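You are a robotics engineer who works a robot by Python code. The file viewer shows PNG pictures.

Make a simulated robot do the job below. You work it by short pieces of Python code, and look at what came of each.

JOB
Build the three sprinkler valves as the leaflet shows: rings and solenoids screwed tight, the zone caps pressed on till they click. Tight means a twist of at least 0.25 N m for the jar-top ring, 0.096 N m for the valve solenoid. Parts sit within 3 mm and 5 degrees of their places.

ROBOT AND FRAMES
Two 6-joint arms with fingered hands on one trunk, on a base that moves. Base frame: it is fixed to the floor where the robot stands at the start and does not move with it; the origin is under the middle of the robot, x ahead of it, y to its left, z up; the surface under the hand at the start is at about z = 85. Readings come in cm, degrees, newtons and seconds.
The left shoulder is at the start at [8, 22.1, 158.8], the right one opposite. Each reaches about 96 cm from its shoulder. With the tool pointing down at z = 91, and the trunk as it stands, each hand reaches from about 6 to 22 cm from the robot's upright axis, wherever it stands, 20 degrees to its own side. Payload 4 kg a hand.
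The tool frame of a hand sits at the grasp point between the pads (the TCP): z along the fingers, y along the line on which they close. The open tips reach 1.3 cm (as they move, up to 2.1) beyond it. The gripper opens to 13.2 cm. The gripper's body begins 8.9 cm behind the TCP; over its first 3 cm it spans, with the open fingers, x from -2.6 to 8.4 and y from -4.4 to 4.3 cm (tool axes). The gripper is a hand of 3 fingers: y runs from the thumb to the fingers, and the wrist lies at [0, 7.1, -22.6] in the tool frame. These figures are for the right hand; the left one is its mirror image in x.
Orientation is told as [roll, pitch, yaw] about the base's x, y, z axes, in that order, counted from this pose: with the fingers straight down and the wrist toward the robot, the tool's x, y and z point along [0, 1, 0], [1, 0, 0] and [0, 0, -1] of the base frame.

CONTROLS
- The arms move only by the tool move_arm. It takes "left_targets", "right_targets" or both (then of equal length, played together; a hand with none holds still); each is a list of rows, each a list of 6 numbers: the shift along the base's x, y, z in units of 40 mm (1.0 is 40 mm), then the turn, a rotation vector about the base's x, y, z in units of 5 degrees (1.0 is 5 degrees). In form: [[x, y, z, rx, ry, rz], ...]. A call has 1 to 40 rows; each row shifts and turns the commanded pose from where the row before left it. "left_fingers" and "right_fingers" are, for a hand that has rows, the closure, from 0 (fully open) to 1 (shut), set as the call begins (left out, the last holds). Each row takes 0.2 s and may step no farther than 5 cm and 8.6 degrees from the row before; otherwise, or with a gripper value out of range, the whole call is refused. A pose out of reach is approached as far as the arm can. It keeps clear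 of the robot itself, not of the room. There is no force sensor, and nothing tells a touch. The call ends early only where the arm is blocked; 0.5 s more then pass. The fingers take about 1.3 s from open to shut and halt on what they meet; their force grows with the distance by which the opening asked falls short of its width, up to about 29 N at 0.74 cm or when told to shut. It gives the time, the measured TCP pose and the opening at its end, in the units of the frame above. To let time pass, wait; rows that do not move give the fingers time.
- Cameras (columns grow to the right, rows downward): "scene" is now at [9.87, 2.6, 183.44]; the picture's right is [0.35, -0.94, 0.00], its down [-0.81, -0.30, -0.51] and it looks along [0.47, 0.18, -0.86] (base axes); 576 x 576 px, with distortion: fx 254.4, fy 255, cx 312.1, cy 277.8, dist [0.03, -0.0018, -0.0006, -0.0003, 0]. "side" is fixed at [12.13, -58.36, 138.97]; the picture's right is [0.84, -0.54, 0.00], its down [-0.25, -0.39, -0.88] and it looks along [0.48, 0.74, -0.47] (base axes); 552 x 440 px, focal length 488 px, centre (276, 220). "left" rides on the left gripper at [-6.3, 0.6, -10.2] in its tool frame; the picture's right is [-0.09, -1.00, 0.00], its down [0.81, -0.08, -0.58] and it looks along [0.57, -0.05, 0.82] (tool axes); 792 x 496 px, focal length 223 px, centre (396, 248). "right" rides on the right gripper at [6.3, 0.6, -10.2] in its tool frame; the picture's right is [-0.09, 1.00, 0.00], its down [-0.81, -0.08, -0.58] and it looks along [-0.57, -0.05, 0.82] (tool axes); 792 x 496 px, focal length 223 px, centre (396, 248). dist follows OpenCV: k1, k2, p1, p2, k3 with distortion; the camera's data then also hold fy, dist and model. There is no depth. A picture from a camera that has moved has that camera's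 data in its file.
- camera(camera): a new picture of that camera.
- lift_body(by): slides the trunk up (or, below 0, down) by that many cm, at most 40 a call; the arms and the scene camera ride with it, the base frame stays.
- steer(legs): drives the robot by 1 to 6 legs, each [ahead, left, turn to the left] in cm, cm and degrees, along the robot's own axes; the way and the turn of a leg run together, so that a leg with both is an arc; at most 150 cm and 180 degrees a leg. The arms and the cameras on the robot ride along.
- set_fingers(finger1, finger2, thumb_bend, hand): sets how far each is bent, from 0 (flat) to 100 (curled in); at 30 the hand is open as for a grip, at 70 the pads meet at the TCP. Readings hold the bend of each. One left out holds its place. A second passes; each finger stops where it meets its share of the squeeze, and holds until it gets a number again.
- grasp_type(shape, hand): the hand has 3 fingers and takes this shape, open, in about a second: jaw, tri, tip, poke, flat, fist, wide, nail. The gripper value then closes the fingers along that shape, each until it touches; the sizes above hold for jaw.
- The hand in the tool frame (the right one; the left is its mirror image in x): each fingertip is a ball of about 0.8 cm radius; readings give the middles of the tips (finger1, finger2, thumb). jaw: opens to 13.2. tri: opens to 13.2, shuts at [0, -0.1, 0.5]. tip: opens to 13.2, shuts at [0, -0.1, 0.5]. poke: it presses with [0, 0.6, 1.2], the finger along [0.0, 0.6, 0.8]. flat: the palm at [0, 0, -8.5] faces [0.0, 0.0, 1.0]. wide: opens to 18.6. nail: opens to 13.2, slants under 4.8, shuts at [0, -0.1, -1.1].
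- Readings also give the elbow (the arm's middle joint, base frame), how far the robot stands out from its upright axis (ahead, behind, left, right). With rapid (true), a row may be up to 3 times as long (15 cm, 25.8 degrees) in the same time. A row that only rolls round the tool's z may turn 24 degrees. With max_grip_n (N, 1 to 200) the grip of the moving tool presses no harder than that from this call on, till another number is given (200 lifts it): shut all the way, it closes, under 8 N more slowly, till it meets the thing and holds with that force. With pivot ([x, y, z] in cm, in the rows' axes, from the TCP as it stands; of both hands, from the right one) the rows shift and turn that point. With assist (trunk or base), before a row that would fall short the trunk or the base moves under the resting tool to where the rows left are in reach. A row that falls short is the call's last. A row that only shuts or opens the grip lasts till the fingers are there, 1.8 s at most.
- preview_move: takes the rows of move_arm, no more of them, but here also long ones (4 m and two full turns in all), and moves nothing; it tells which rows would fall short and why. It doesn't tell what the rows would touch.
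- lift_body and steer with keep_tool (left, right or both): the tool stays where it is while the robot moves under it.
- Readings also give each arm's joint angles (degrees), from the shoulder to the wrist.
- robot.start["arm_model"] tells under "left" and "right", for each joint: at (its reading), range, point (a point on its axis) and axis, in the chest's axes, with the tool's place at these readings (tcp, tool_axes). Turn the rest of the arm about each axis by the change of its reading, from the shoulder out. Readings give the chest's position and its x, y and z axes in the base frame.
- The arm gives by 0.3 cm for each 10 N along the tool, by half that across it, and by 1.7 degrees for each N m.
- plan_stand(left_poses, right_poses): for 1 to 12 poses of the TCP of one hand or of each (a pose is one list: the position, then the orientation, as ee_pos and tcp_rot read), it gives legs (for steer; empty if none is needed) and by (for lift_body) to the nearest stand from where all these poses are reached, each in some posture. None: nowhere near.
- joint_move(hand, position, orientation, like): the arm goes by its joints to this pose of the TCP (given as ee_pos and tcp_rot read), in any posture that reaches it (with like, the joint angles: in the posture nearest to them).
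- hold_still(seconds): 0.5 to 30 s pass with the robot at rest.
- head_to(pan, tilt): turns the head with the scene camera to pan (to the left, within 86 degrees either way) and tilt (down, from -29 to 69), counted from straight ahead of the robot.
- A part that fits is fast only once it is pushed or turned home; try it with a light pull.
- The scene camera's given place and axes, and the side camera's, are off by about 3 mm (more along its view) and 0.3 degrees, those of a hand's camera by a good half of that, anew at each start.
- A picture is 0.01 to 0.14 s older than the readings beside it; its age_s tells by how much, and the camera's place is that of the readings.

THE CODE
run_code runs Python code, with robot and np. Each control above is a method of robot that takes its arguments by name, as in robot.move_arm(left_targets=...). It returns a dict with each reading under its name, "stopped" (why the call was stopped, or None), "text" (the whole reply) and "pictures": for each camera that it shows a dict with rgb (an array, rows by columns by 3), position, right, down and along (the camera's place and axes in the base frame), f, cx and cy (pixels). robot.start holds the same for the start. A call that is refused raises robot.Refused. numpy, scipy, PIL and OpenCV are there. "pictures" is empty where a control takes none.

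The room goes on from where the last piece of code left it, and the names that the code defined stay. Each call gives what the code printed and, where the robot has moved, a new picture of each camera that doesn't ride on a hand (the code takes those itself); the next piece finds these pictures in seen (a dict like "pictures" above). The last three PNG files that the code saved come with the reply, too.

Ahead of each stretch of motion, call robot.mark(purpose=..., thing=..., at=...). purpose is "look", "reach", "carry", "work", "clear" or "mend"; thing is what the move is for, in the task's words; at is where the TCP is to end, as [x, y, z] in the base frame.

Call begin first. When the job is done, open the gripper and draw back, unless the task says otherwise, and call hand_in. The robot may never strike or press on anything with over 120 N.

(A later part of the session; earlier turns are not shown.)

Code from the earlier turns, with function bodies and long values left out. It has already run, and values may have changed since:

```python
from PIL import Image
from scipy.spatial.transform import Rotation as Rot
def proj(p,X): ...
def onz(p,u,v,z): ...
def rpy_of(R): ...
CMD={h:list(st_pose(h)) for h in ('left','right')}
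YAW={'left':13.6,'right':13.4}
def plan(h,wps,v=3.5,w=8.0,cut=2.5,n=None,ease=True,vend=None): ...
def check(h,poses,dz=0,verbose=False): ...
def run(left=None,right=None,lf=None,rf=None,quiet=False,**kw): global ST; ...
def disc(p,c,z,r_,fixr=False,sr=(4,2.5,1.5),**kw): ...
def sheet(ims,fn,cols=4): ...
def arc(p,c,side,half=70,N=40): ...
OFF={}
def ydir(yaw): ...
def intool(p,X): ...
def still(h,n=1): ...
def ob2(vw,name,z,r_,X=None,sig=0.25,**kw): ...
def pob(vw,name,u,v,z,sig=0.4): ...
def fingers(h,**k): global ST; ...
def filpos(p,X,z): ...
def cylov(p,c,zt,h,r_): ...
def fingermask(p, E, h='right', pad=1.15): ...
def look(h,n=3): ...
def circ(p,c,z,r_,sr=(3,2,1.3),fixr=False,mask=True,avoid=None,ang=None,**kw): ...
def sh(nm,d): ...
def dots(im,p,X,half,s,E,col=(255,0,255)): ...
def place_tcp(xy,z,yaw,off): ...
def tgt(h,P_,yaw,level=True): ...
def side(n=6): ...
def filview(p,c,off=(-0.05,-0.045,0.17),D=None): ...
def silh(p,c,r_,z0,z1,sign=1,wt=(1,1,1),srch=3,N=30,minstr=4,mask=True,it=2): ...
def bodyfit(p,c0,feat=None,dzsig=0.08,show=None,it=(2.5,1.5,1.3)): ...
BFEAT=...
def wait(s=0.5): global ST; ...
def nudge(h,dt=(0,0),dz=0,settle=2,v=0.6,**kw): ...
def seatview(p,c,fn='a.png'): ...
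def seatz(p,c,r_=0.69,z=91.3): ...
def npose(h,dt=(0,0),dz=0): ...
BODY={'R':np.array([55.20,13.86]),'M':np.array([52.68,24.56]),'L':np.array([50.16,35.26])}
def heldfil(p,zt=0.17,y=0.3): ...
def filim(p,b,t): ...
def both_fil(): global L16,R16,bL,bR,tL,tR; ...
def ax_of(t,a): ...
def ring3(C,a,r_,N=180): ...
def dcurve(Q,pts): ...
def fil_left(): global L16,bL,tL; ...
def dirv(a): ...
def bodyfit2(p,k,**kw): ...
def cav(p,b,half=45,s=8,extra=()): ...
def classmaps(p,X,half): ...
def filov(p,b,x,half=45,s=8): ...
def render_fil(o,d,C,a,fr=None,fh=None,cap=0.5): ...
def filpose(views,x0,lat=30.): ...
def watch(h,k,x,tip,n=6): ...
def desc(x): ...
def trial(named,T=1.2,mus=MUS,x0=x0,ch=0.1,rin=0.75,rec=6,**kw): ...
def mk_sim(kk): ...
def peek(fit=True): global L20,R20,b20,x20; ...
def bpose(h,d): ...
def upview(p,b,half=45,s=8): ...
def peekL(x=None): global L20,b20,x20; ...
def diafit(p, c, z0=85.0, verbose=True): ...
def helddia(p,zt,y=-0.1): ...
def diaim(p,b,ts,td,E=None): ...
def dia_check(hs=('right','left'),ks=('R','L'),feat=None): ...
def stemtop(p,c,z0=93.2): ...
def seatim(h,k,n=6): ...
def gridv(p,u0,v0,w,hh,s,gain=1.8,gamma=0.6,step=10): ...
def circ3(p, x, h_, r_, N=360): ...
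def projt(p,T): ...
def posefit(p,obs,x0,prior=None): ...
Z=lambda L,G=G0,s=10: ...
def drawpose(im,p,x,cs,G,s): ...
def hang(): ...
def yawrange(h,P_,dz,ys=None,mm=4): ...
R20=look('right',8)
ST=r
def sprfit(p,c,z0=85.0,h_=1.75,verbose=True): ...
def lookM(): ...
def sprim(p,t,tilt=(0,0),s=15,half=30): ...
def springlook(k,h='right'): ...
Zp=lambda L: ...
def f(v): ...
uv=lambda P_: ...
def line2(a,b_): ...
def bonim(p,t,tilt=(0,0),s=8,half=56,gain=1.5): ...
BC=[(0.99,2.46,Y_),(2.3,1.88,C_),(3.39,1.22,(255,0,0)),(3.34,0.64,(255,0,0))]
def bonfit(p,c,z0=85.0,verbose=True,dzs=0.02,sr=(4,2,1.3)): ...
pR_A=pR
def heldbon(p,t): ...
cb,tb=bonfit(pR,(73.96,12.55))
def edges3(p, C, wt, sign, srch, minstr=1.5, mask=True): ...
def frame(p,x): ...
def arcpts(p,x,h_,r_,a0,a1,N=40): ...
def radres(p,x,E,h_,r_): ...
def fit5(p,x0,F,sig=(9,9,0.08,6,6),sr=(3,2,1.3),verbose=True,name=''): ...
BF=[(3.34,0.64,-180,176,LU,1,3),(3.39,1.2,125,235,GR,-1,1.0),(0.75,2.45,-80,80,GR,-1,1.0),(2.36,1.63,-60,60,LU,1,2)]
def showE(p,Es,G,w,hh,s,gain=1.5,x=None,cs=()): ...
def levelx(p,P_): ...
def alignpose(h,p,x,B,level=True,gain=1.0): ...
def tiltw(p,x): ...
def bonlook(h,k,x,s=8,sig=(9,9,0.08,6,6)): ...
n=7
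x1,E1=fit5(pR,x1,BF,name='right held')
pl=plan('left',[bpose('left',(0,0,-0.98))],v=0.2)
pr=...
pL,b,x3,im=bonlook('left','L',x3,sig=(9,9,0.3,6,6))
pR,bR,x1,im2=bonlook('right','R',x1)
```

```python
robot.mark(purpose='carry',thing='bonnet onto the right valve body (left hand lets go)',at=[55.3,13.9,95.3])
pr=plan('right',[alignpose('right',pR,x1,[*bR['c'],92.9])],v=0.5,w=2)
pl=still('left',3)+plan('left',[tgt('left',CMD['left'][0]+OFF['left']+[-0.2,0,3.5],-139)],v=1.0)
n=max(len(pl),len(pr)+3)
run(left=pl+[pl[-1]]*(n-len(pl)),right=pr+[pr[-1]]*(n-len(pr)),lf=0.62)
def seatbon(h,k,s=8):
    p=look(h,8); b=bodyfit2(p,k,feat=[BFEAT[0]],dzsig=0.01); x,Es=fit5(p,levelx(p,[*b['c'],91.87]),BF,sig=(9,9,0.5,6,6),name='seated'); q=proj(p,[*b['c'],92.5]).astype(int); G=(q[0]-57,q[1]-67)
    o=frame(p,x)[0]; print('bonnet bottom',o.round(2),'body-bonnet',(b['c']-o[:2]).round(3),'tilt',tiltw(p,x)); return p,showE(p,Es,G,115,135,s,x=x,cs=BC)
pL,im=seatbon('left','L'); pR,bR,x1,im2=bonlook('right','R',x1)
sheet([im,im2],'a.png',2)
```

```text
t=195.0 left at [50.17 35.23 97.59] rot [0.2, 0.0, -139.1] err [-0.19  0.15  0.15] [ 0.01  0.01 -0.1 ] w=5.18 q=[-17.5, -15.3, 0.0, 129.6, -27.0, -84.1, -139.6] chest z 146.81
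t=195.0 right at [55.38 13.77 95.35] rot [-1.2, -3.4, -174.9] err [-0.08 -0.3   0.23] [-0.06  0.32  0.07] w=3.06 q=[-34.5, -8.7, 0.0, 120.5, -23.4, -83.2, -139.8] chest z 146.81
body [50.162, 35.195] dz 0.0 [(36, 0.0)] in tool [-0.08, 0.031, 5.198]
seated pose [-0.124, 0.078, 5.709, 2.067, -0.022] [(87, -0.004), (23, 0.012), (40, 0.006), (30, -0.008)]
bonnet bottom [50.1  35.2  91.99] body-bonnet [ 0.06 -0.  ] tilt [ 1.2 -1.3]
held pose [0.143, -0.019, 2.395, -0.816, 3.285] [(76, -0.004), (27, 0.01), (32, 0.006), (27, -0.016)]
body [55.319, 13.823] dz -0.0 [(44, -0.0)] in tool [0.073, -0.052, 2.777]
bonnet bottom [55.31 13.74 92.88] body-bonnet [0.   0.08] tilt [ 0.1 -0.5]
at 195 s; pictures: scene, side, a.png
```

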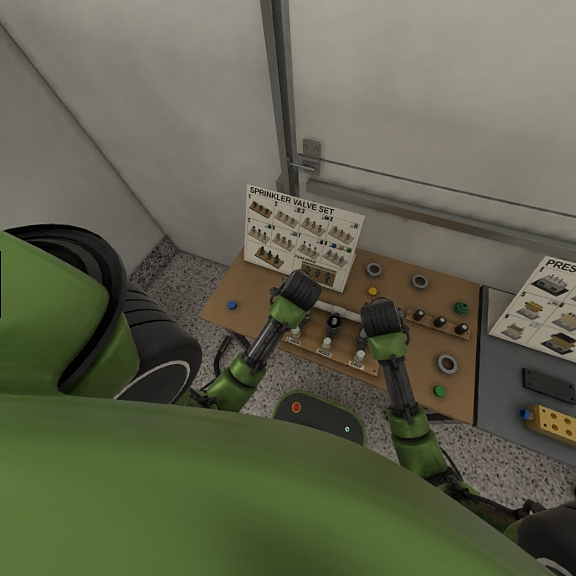

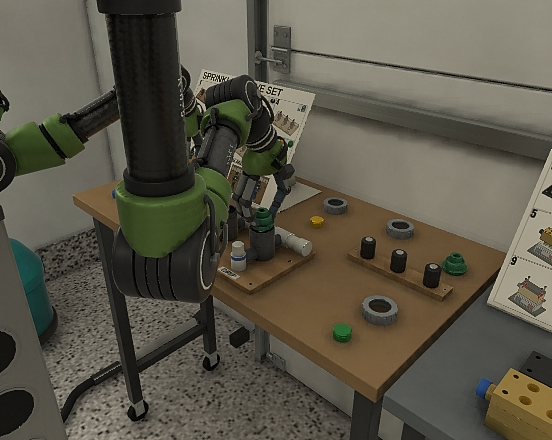

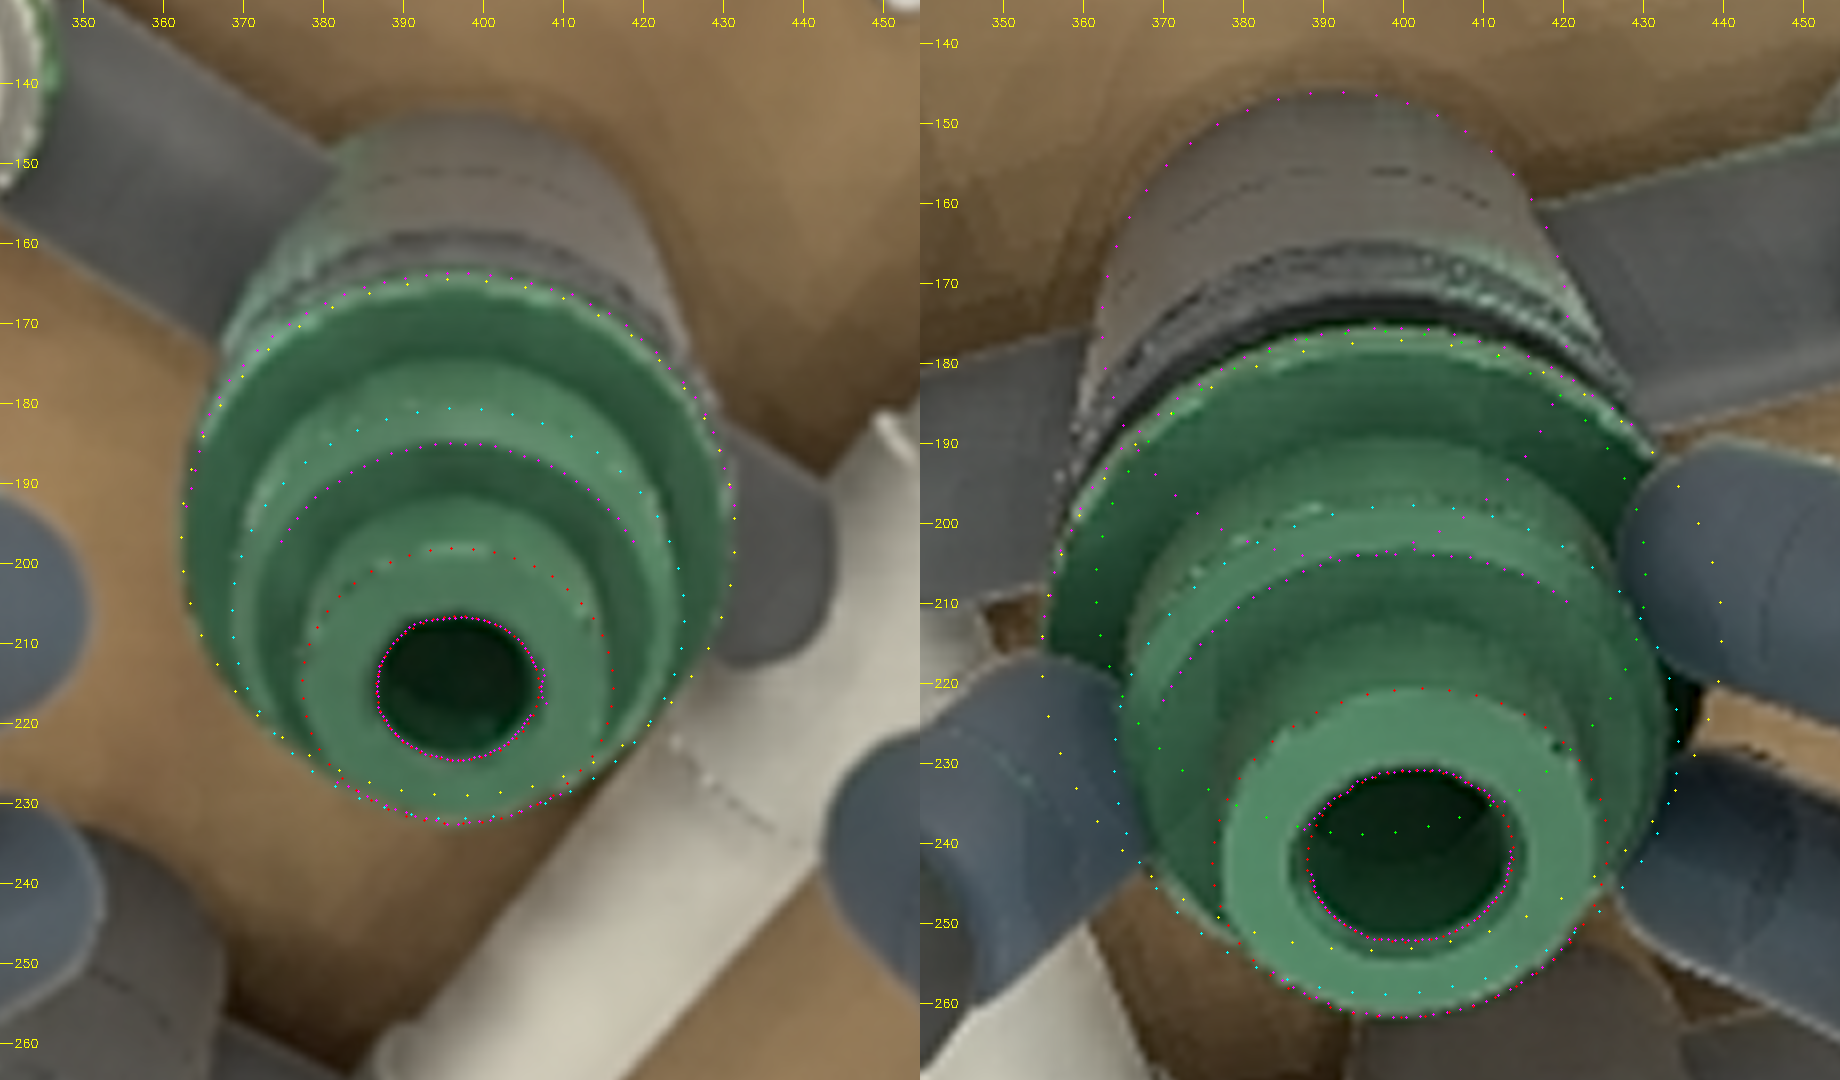

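```python
pr=plan('right',[bpose('right',(0,0.06,-0.15)),bpose('right',(0,0.06,-1.08))],v=0.2,cut=0.03)
pl=plan('left',[tgt('left',(48.5,42,99),-133),tgt('left',(46,52,98),-122)],v=3.0)
print(check('left',pl)); n=max(len(pl),len(pr)+1)
run(left=pl+[pl[-1]]*(n-len(pl)),right=pr+[pr[-1]]*(n-len(pr)))
pR,bR,x1,im2=bonlook('right','R',x1,sig=(9,9,0.3,6,6)); sheet([im2],'a.png',1)
```

```text
((np.float64(15.9), 2, array([  -5.,  -16.,  131.,  -23.,  -83., -146.])), array([  16.,  -13.,  128.,  -18.,  -79., -154.]))
t=197.1 left at [46.18 51.98 97.85] rot [0.0, 0.0, -122.0] err [0.04 0.07 0.11] [-0.04 -0.02 -0.  ] w=5.18 q=[15.5, -13.5, 0.0, 128.5, -18.5, -79.2, -153.6] chest z 146.81
t=197.1 right at [55.22 14.   94.35] rot [-1.2, -3.4, -174.9] err [-0.24 -0.13  0.31] [-0.06  0.32  0.07] w=3.0 q=[-34.7, -8.9, 0.0, 119.0, -23.6, -81.8, -139.0] chest z 146.81
held pose [0.21, -0.003, 2.436, -1.789, 3.45] [(89, -0.007), (26, 0.009), (32, 0.006), (26, -0.014)]
body [55.315, 13.891] dz -0.0 [(43, -0.0)] in tool [0.26, -0.009, 1.791]
bonnet bottom [55.27 13.95 91.86] body-bonnet [ 0.05 -0.06] tilt [-0.1  0.6]
at 197 s; pictures: scene, side, a.png
```

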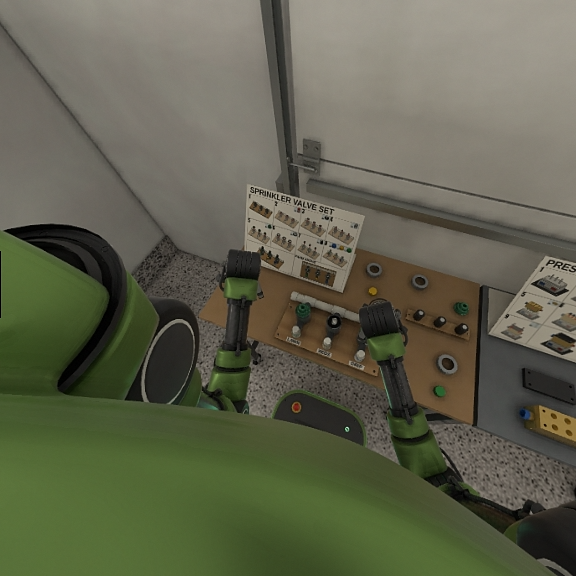

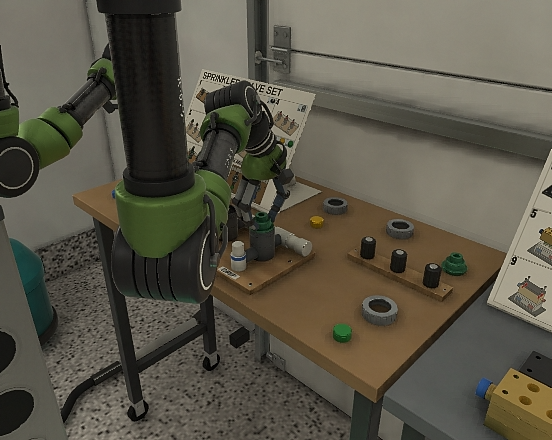

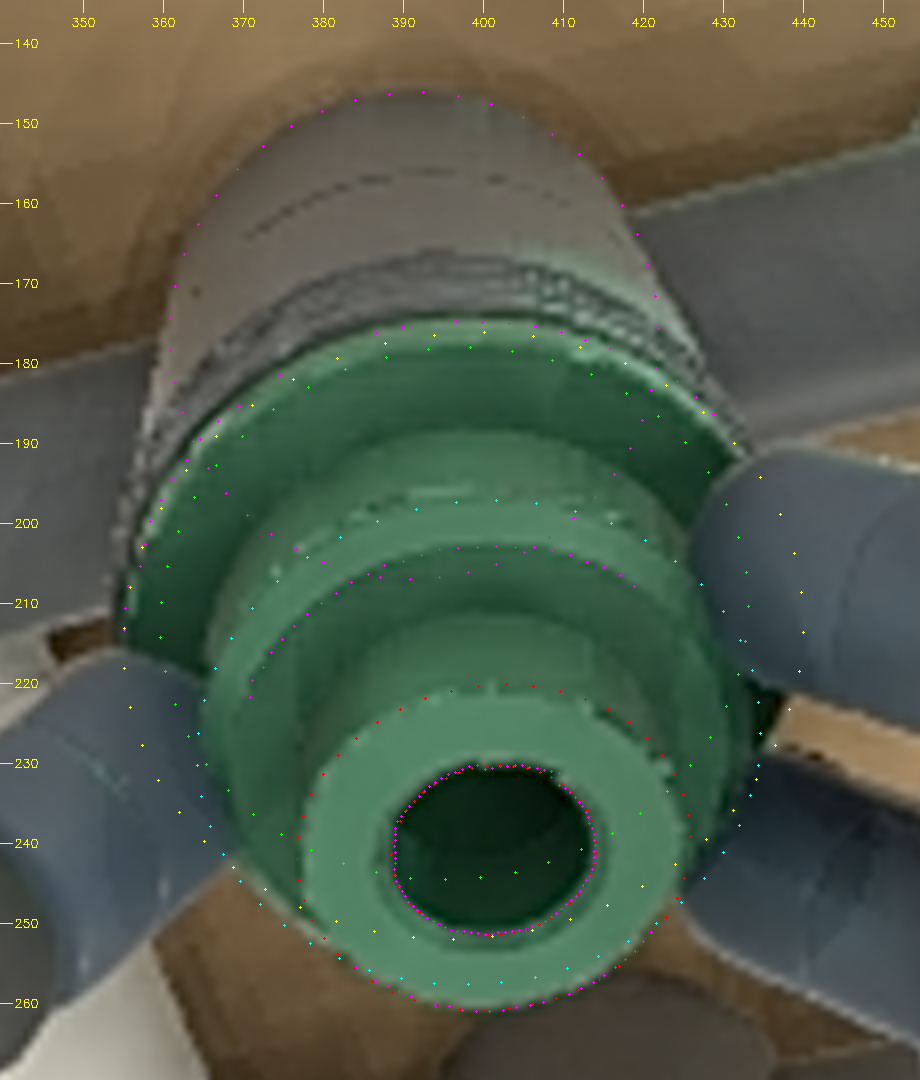

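```python
robot.mark(purpose='clear',thing='right bonnet',at=[55.4,13.8,97.8])
pr=still('right',3)+plan('right',[tgt('right',(55.5,13.8,97.8),184)],v=1.0)
run(right=pr,rf=0.6)
pR,im=seatbon('right','R')
robot.mark(purpose='reach',thing='third bonnet',at=[85.0,-9.7,87.4])
pr=plan('right',[tgt('right',(62,9,98.5),176),tgt('right',(80,-5,96),152),tgt('right',(84.6,-9.2,93),146),tgt('right',place_tcp((85.0,-9.69),90.7,146,(0,0.05)),146)],v=3.6,cut=2)
print(check('right',pr))
run(right=pr+[pr[-1]]*2)
pR=look('right',8); x1,E1=fit5(pR,levelx(pR,[85,-9.69,85]),BF,sig=(9,9,0.05,.1,.1),sr=(6,3,2,1.3),name='table R'); pR_B=pR
sheet([im,showE(pR,E1,(340,135),115,135,8,x=x1,cs=BC)],'a.png',2); Image.fromarray(pR['rgb']).save('b.png')
```

```text
t=199.9 right at [55.55 13.66 97.72] rot [0.1, 0.1, -175.9] err [-0.02 -0.14  0.17] [-0.17  0.2   0.1 ] w=5.28 q=[-36.8, -8.6, 0.0, 124.0, -27.8, -85.7, -139.2] chest z 146.81
body [55.162, 13.673] dz 0.0 [(44, -0.001)] in tool [-0.103, 0.213, 5.141]
seated pose [-0.172, 0.25, 5.789, -0.274, -0.16] [(79, -0.0), (24, 0.003), (40, 0.002), (30, -0.014)]
bonnet bottom [55.12 13.74 91.85] body-bonnet [ 0.04 -0.07] tilt [0.1 0.4]
((np.float64(24.5), 0, array([ -33.,   -7.,  123.,  -27.,  -85., -140.])), array([   8.,   20.,   76.,  -27.,  -66., -136.]))
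t=203.0 right at [84.79 -9.73 90.53] rot [-0.1, 0.0, 146.1] err [-0.45 -0.22 -0.08] [-0.08  0.19  0.1 ] w=5.29 q=[8.3, 19.2, 0.0, 78.3, -26.2, -66.8, -137.1] chest z 146.78
table R pose [-0.211, -0.16, 5.766, -0.038, 0.07] [(85, 0.008), (25, 0.002), (40, -0.005), (30, -0.012)]
at 203 s; pictures: scene, side, a.png, b.png
```

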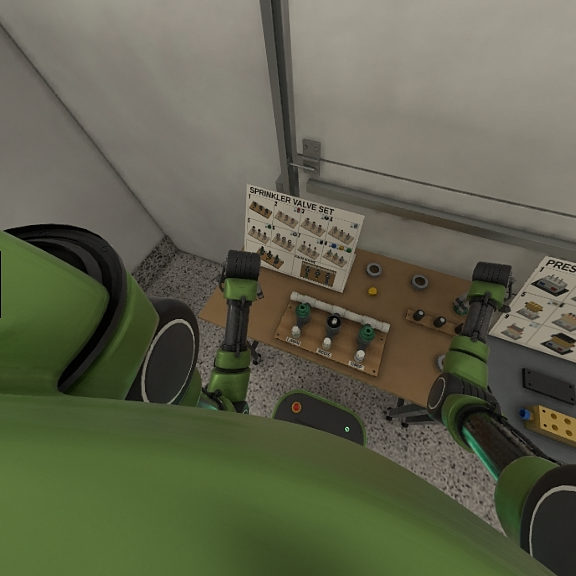

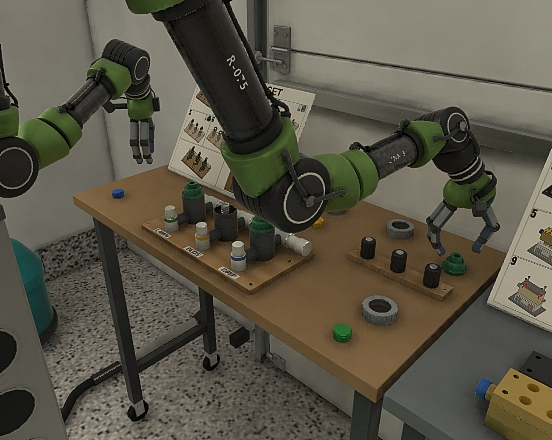

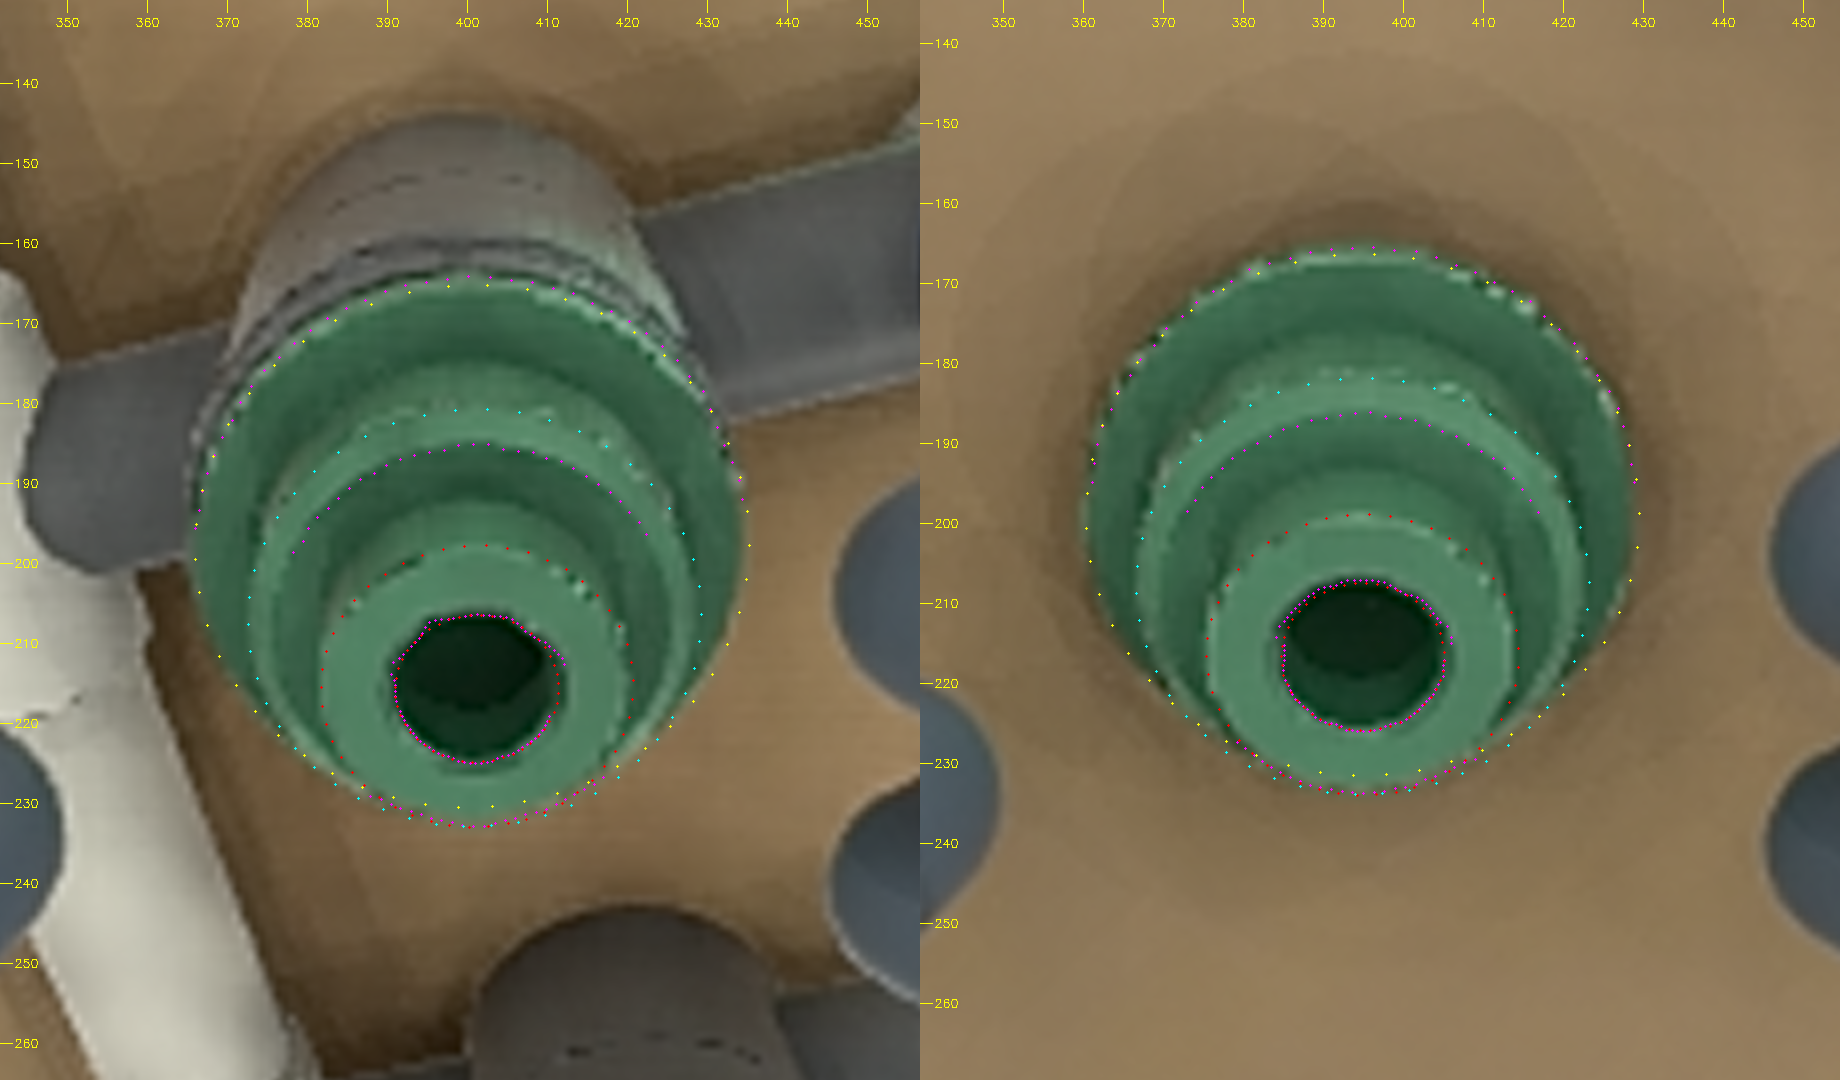

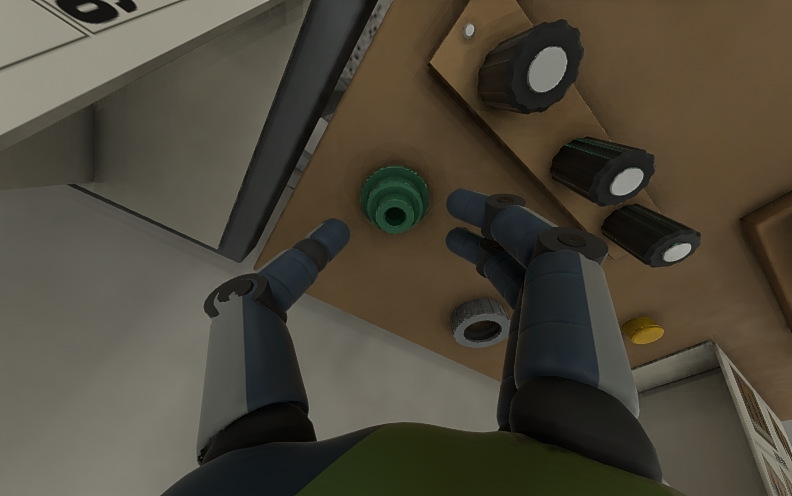

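```python
pr=plan('right',[npose('right',(x1[0]*0.8,x1[1]-0.0),-1.4),npose('right',(x1[0]*0.8,x1[1]-0.0),-(x1[2]-2.42))],v=0.9,cut=0.4)
run(right=pr+[pr[-1]],rf=0.63)
pR=look('right',4); x1,E1=fit5(pR,levelx(pR,[85,-9.69,85]),BF,sig=(9,9,0.05,.1,.1),sr=(6,3,2,1.3),name='table R')
assert abs(x1[0])<0.35 and abs(x1[1])<0.4 and 2.2<x1[2]<2.65
run(right=still('right',6),rf=1.0,max_grip_n=4)
pR=look('right',4); x1,E1=fit5(pR,x1,BF,name='held'); print(ST['right_fingertips'])
assert abs(x1[3])<6 and abs(x1[4])<6
robot.mark(purpose='carry',thing='bonnet onto the middle valve body',at=[52.7,24.6,96.6])
pr=plan('right',[bpose('right',(0,0.3,4.5)),tgt('right',(80,-2,96),153),tgt('right',(64,18,98),180),tgt('right',(55,23.8,98),187),tgt('right',place_tcp(BODY['M'],96.6,188,x1[:2]),188)],v=3.4,cut=1.8)
print(check('right',pr))
run(right=pr+[pr[-1]]*3)
pR,bR,x1,im2=bonlook('right','M',x1); sheet([im2],'a.png',1)
```

```text
t=204.3 right at [85.29 -9.7  87.53] rot [-0.1, 0.0, 146.2] err [-0.18 -0.24  0.27] [-0.08  0.19  0.2 ] w=4.88 q=[8.2, 20.3, 0.0, 71.5, -27.5, -61.6, -134.1] chest z 146.77
table R pose [0.216, 0.213, 2.589, 0.068, 0.025] [(82, -0.0), (27, -0.001), (36, 0.002), (30, -0.013)]
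t=206.3 right at [85.27 -9.75 87.54] rot [-0.1, 0.0, 146.2] err [-0.2  -0.29  0.28] [-0.08  0.19  0.2 ] w=2.98 q=[8.2, 20.2, 0.0, 71.6, -27.5, -61.6, -134.2] chest z 146.77
held pose [0.115, 0.123, 2.588, 0.547, 0.654] [(78, 0.002), (27, -0.002), (33, 0.008), (27, -0.016)]
[[1.17, 2.4, 0.55], [-1.25, 2.2, 0.49], [0.05, -2.37, 0.43]]
((np.float64(27.8), 14, array([ -45.,    4.,  110.,  -31.,  -87., -134.])), array([ -50.,    3.,  109.,  -32.,  -87., -130.]))
t=210.4 right at [52.48 24.8  96.33] rot [-0.1, 0.2, -172.0] err [-0.45 -0.09 -0.01] [-0.05  0.04 -0.  ] w=2.97 q=[-50.5, 1.7, 0.0, 110.8, -32.4, -87.6, -129.9] chest z 146.84
held pose [0.143, 0.138, 2.573, -0.387, 0.33] [(87, -0.003), (27, 0.01), (32, 0.006), (26, -0.012)]
body [52.641, 24.504] dz -0.0 [(43, -0.001)] in tool [0.375, -0.127, 3.85]
bonnet bottom [52.34 24.69 93.78] body-bonnet [ 0.3  -0.19] tilt [-0.5  0.2]
at 210 s; pictures: scene, side, a.png
```

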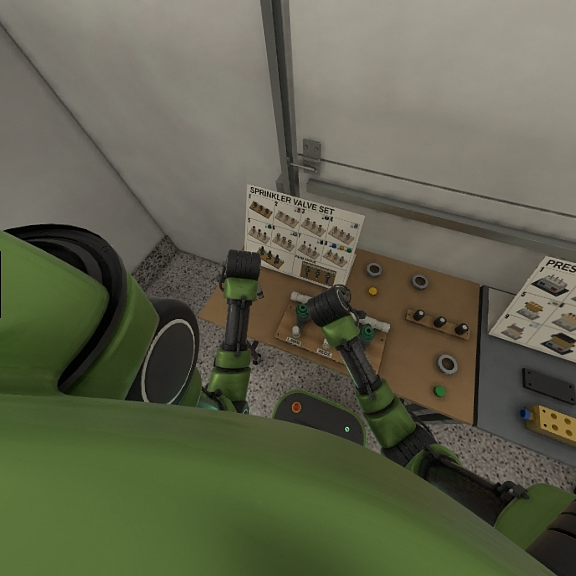

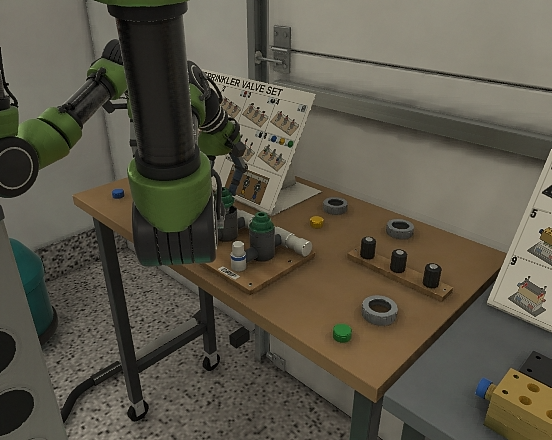

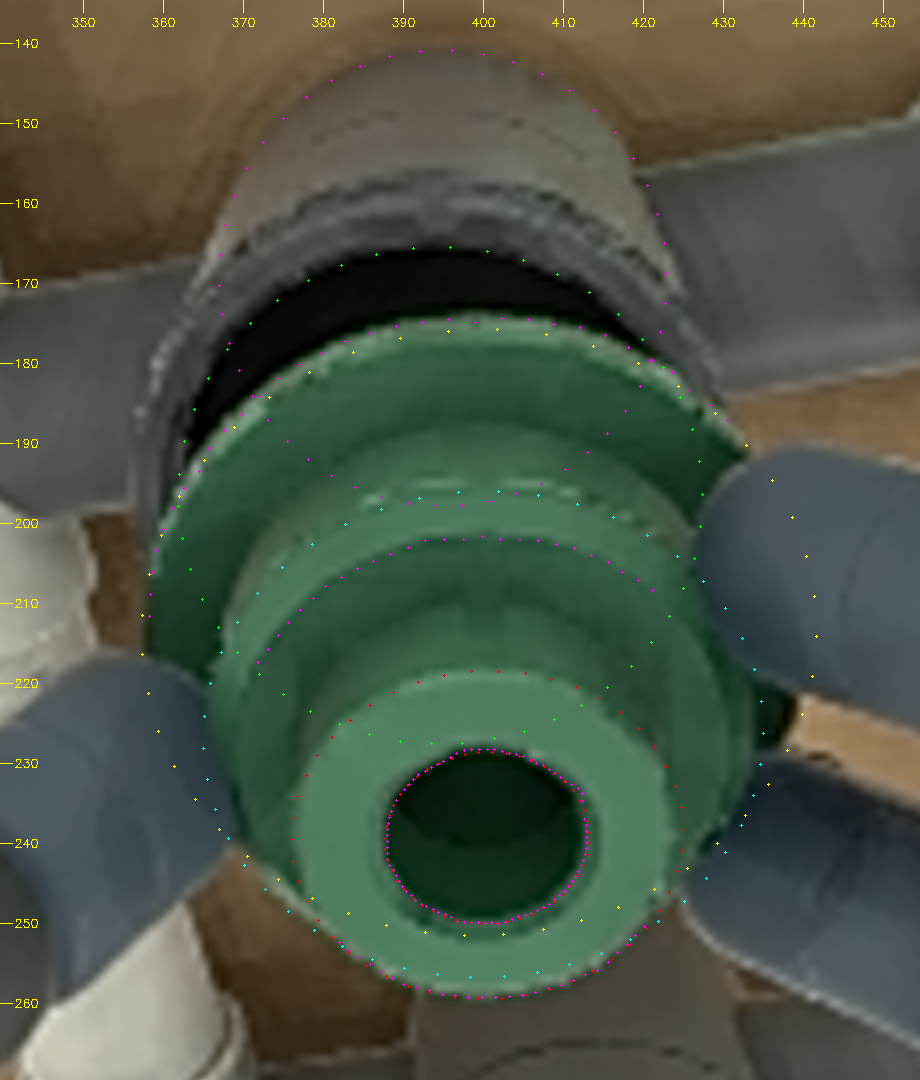

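```python
pr=plan('right',[bpose('right',(0.15,-0.14,-1.02))],v=0.35)
run(right=pr+[pr[-1]]*2)
pR,bR,x1,im2=bonlook('right','M',x1); sheet([im2],'a.png',1)
```

```text
t=211.9 right at [52.81 24.59 95.53] rot [-0.1, 0.2, -172.0] err [-0.27 -0.16  0.21] [-0.05  0.04 -0.  ] w=2.97 q=[-49.9, 1.3, 0.0, 109.7, -32.1, -85.9, -129.5] chest z 146.84
held pose [0.127, 0.14, 2.579, -0.186, 0.299] [(87, -0.006), (27, 0.009), (32, 0.006), (26, -0.01)]
body [52.788, 24.556] dz 0.0 [(43, 0.001)] in tool [0.095, 0.146, 2.876]
bonnet bottom [52.8  24.52 92.8 ] body-bonnet [-0.01  0.03] tilt [-0.6 -0. ]
at 212 s; pictures: scene, side, a.png
```

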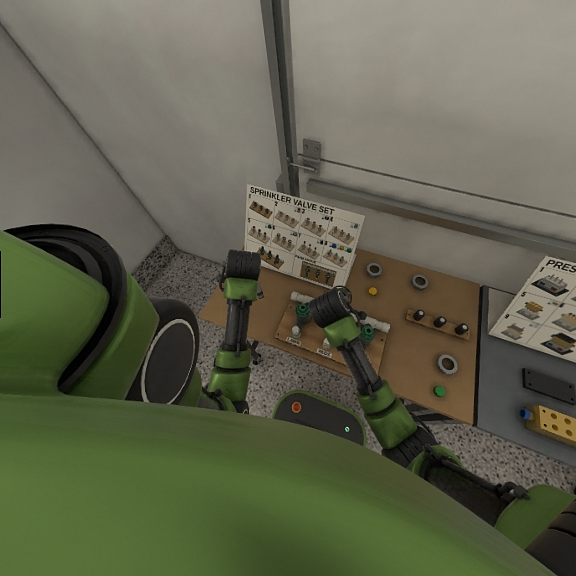

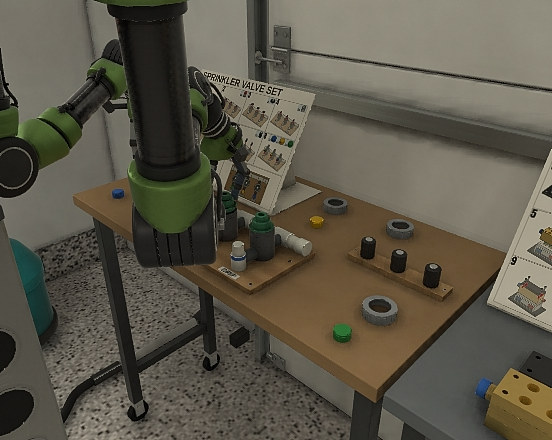

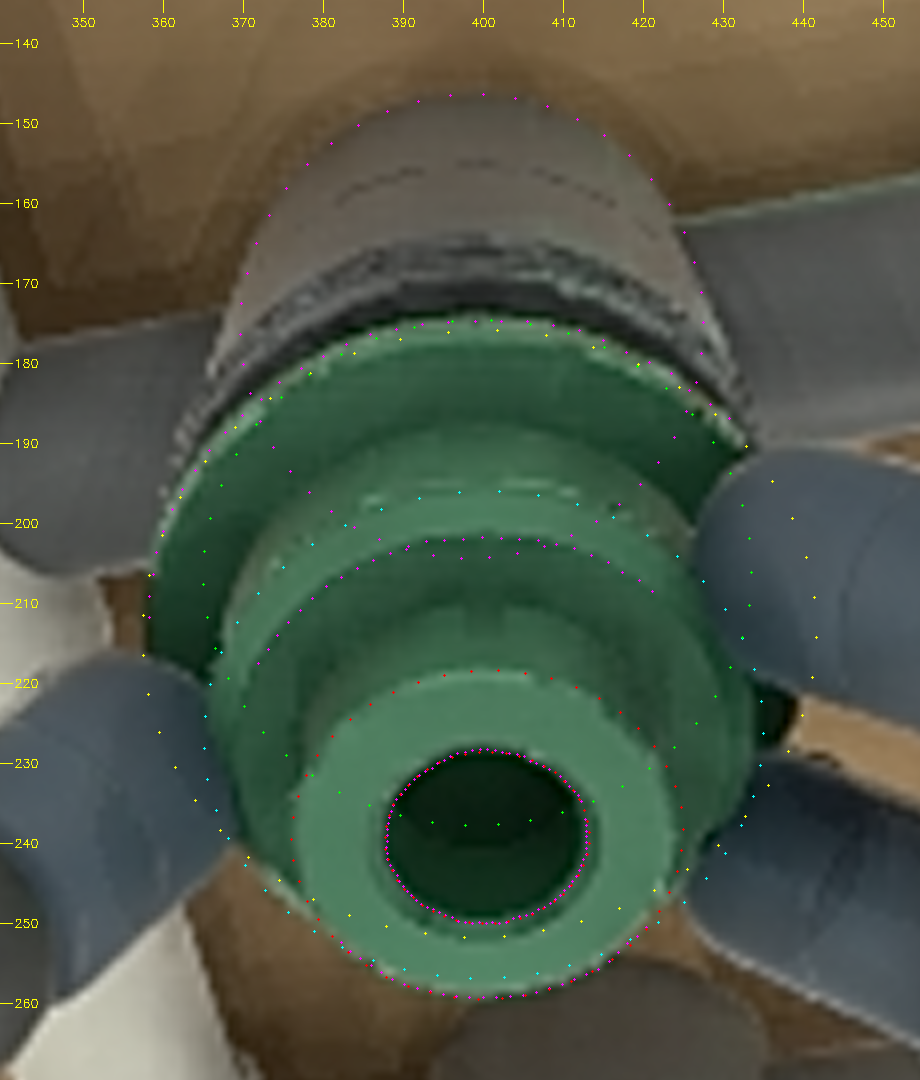

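```python
pr=plan('right',[bpose('right',(0,0,-1.03))],v=0.22)
run(right=pr+[pr[-1]])
pR,bR,x1,im2=bonlook('right','M',x1,sig=(9,9,0.3,6,6))
assert frame(pR,x1)[0][2]<92.1
robot.mark(purpose='clear',thing='middle bonnet',at=[52.9,24.5,97.8])
pr=still('right',3)+plan('right',[tgt('right',(52.9,24.5,97.8),187)],v=1.0)
run(right=pr,rf=0.55)
pR,im=seatbon('right','M'); pR_M=pR
q=proj(pR_A,[82.2,23.5,86]).astype(int); q2=proj(R20,[87.5,6.7,86]).astype(int); print(q,q2)
sheet([im2,im],'a.png',2)
sheet([gridv(pR_A,q[0]-80,q[1]-70,160,140,6,gain=1.6,gamma=0.8),gridv(R20,q2[0]-80,q2[1]-70,160,140,6,gain=1.6,gamma=0.8)],'b.png',2)
```

```text
t=213.4 right at [52.87 24.62 94.52] rot [-0.1, 0.1, -172.0] err [-0.21 -0.13  0.23] [-0.07  0.14 -0.  ] w=2.97 q=[-49.7, 1.1, 0.0, 108.2, -32.1, -84.5, -128.8] chest z 146.85
held pose [0.131, 0.156, 2.581, -0.661, -0.02] [(88, -0.005), (27, 0.006), (32, 0.005), (25, -0.01)]
body [52.671, 24.622] dz -0.0 [(42, 0.0)] in tool [0.082, 0.285, 1.99]
bonnet bottom [52.81 24.59 91.91] body-bonnet [-0.14  0.03] tilt [-0.2  0.6]
t=216.3 right at [52.82 24.34 97.85] rot [0.1, -0.4, -172.9] err [-0.23 -0.17  0.25] [-0.23  0.49  0.1 ] w=5.98 q=[-49.6, 2.3, 0.0, 112.7, -32.1, -90.1, -131.2] chest z 146.84
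body [52.558, 24.513] dz 0.0 [(43, 0.002)] in tool [-0.195, 0.094, 5.331]
seated pose [-0.16, -0.005, 5.896, -0.119, 0.371] [(82, 0.003), (25, -0.005), (40, 0.004), (30, -0.017)]
bonnet bottom [52.66 24.49 91.93] body-bonnet [-0.1   0.02] tilt [-0.1  0.2]
[156 180] [217 102]
at 216 s; pictures: scene, side, a.png, b.png
```

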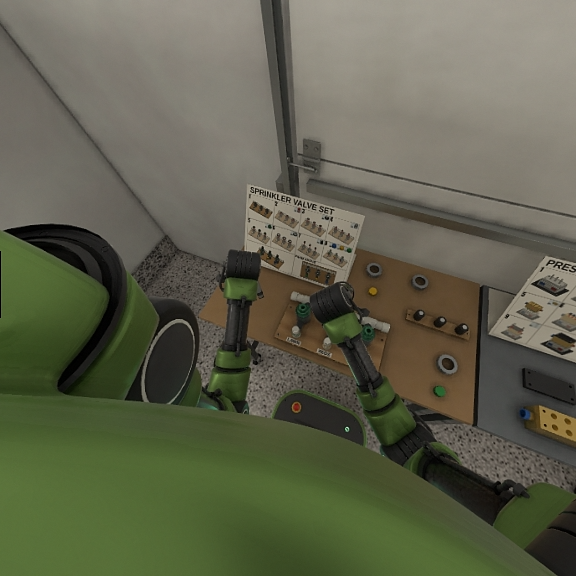

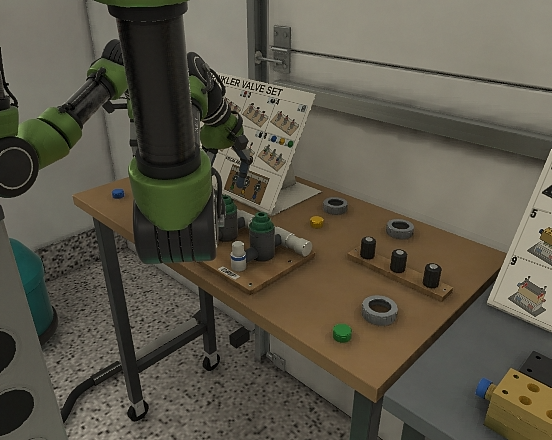

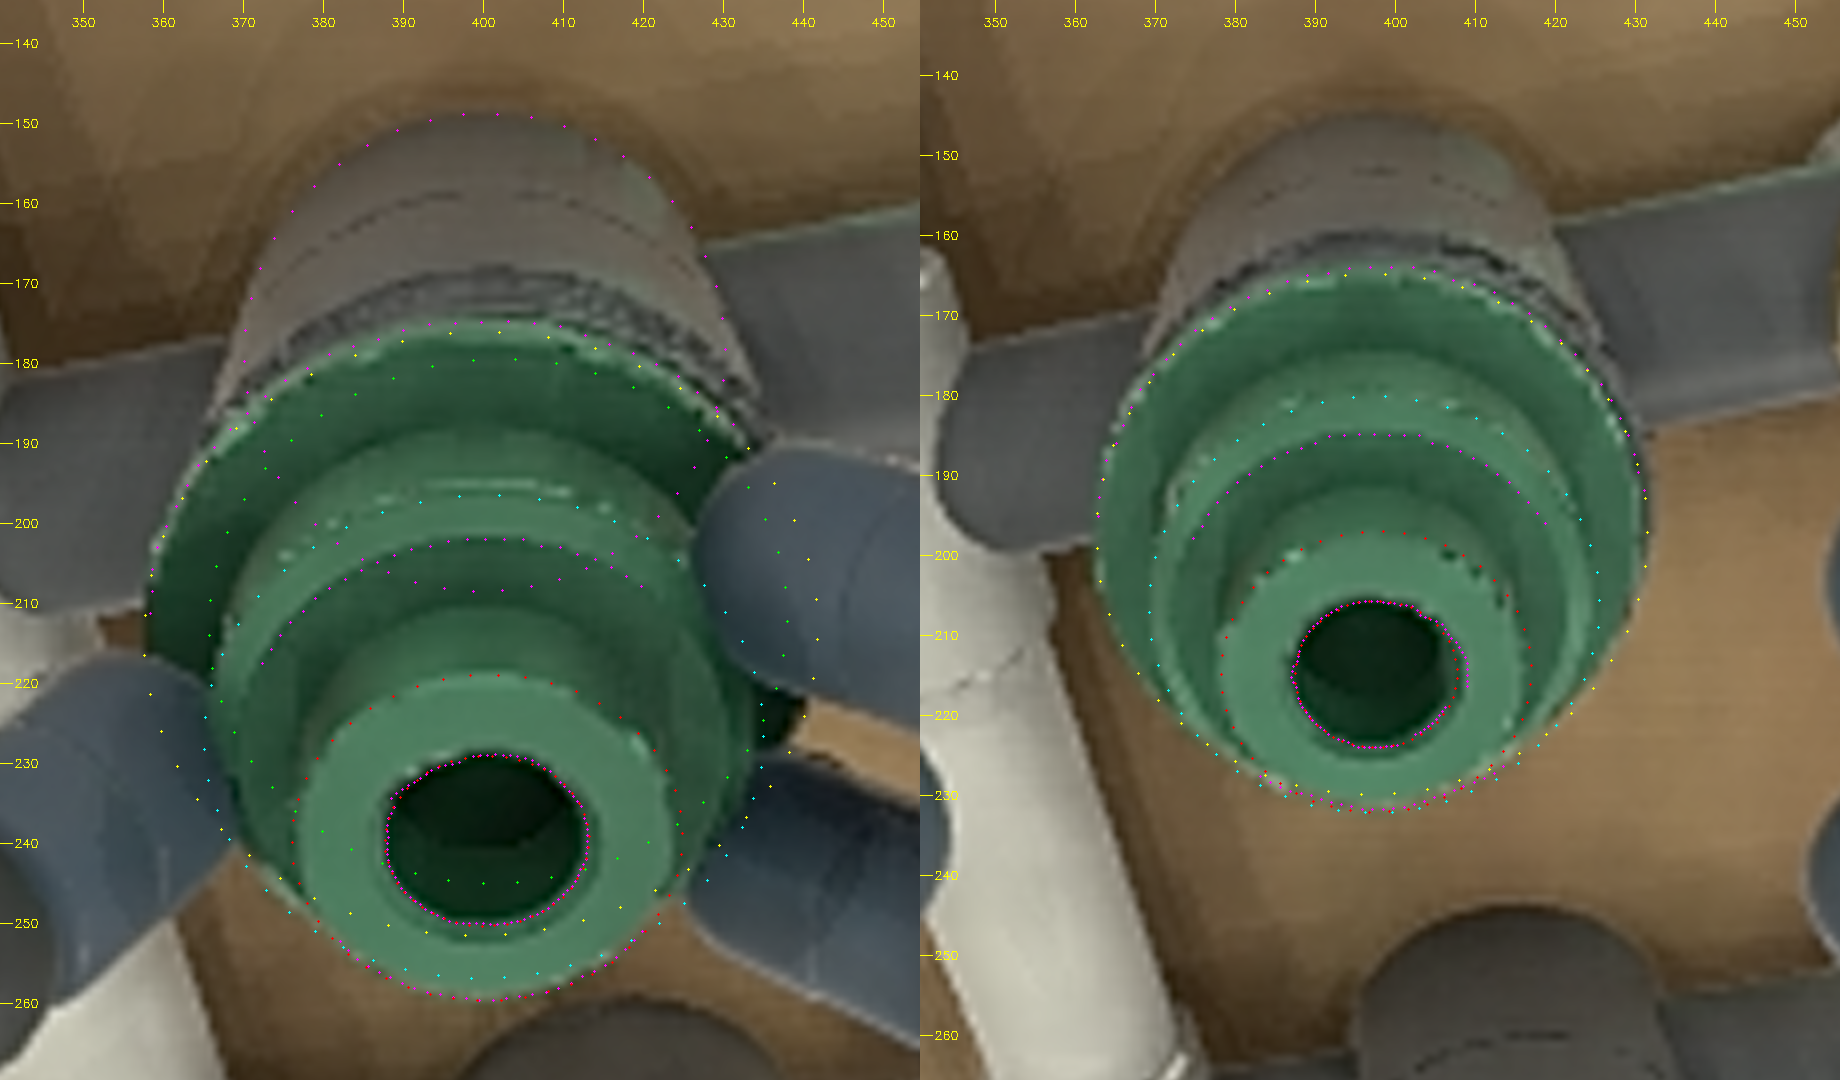

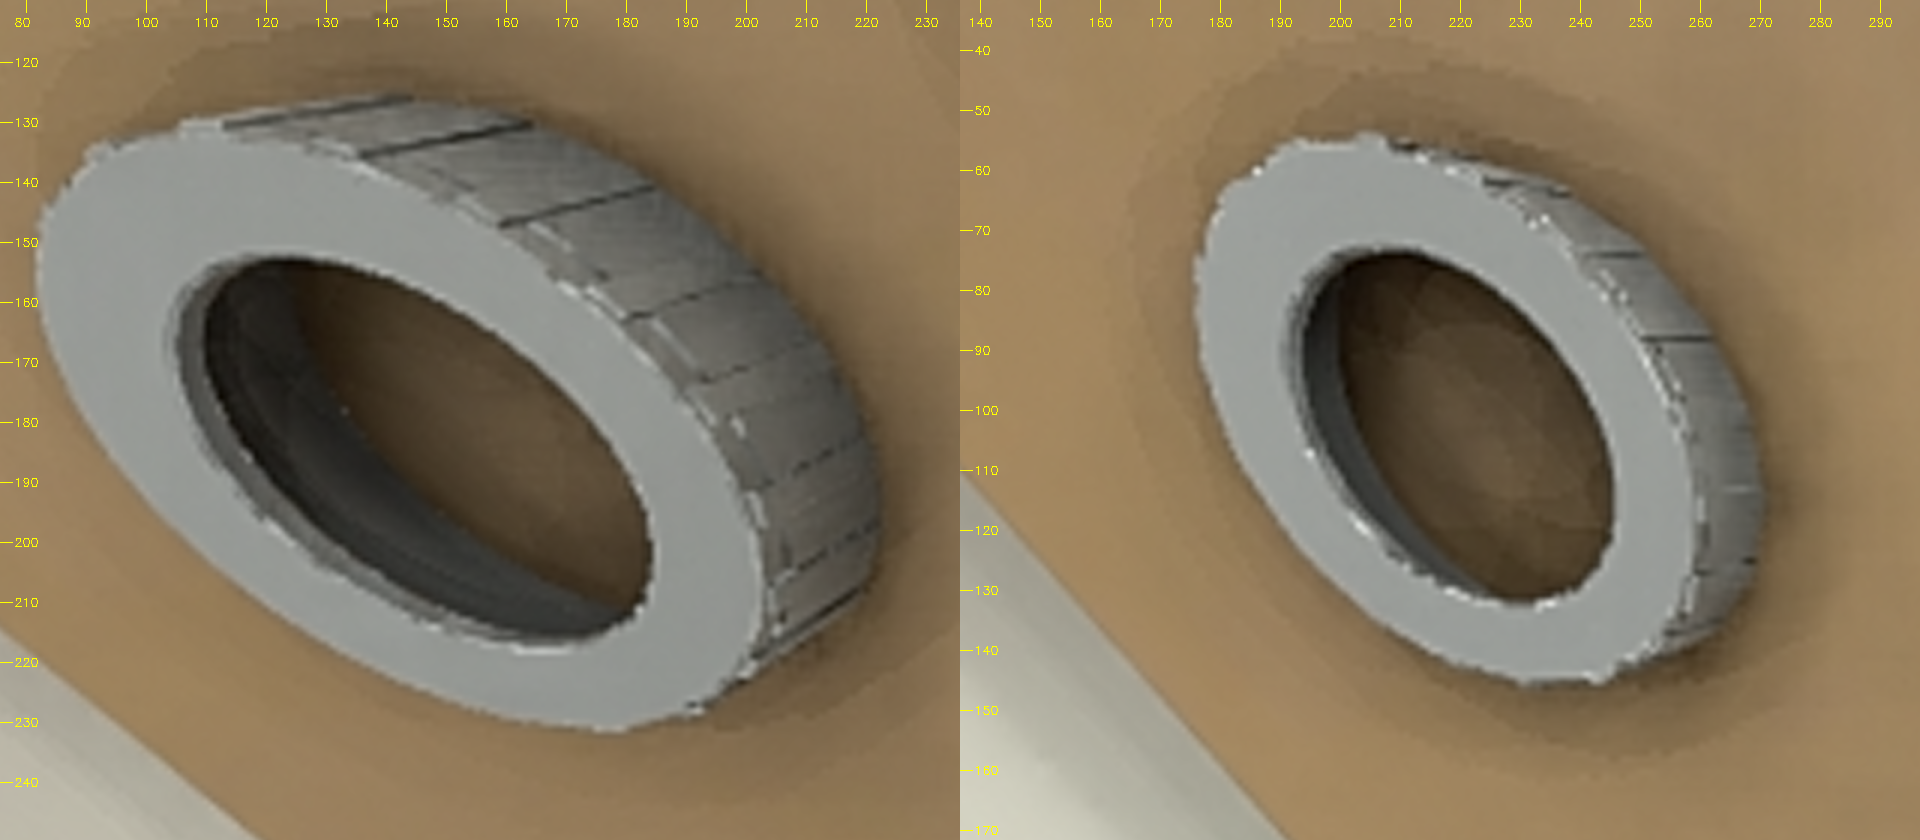

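```python
BR=(-1,0,1)
def ringmeas(p,c):
    for z in (86.6,86.8,87.0):
        c_=np.array(c,float)
        d1=disc(p,c_,z,2.95,sign=-1,wt=(0,0.3,1),ang=arc(p,c_,'far',85,60),sr=(8,4,2,1.3)); c_=d1['c']
        d2=disc(p,c_,z,1.95,sign=1,wt=(0,0.3,1),ang=arc(p,c_,'near',80,60),sr=(5,3,1.3))
        d3=disc(p,c_,85.0,3.0,sign=-1,wt=BR,ang=arc(p,c_,'near',70,60),sr=(6,3,1.3),minstr=1,fixr=True)
        print(z,'outer far',d1['c'].round(2),round(d1['r'],2),'hole near',d2['c'].round(2),round(d2['r'],2),'foot',d3['c'].round(2),d3['n'])
ringmeas(pR_A,(82.25,23.45)); ringmeas(R20,onz(R20,218,100,86.9)[:2])
GA=(76,110); P1=lambda u,v,z:onz(pR_A,u/6+GA[0]-.42,v/6+GA[1]-.42,z)
cA_=np.array([82.25,23.45])
for nm,pts in dict(lip_top=[(165,335),(260,520),(520,655)],lip_bot=[(205,350),(290,510),(540,635)],inner_foot=[(345,410),(440,520),(600,600)]).items():
    print(nm,[[round(float(np.linalg.norm(P1(u,v,z)[:2]-cA_)),2) for u,v in pts] for z in ((86.9,86.8) if nm=='lip_top' else (86.6,86.5,86.4) if nm=='lip_bot' else (85.0,))])
```

```text
86.6 outer far [82.45 23.77] 2.95 hole near [82.46 23.78] 1.97 foot [82.19 23.7 ] 60
86.8 outer far [82.22 23.71] 2.91 hole near [82.23 23.71] 1.94 foot [82.19 23.7 ] 60
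87.0 outer far [81.99 23.64] 2.86 hole near [82.   23.65] 1.91 foot [82.19 23.7 ] 60
86.6 outer far [87.04  6.92] 2.93 hole near [87.05  6.93] 1.95 foot [86.94  6.93] 57
86.8 outer far [86.91  6.93] 2.9 hole near [86.92  6.94] 1.93 foot [86.94  6.93] 56
87.0 outer far [86.78  6.94] 2.87 hole near [86.79  6.95] 1.91 foot [86.94  6.93] 57
lip_top [[1.74, 1.91, 2.19], [1.83, 2.04, 2.25]]
lip_bot [[1.71, 1.93, 2.11], [1.81, 2.06, 2.17], [1.91, 2.19, 2.24]]
inner_foot [[2.44, 2.65, 2.64]]
at 216 s; pictures: none, as the robot has not moved
```

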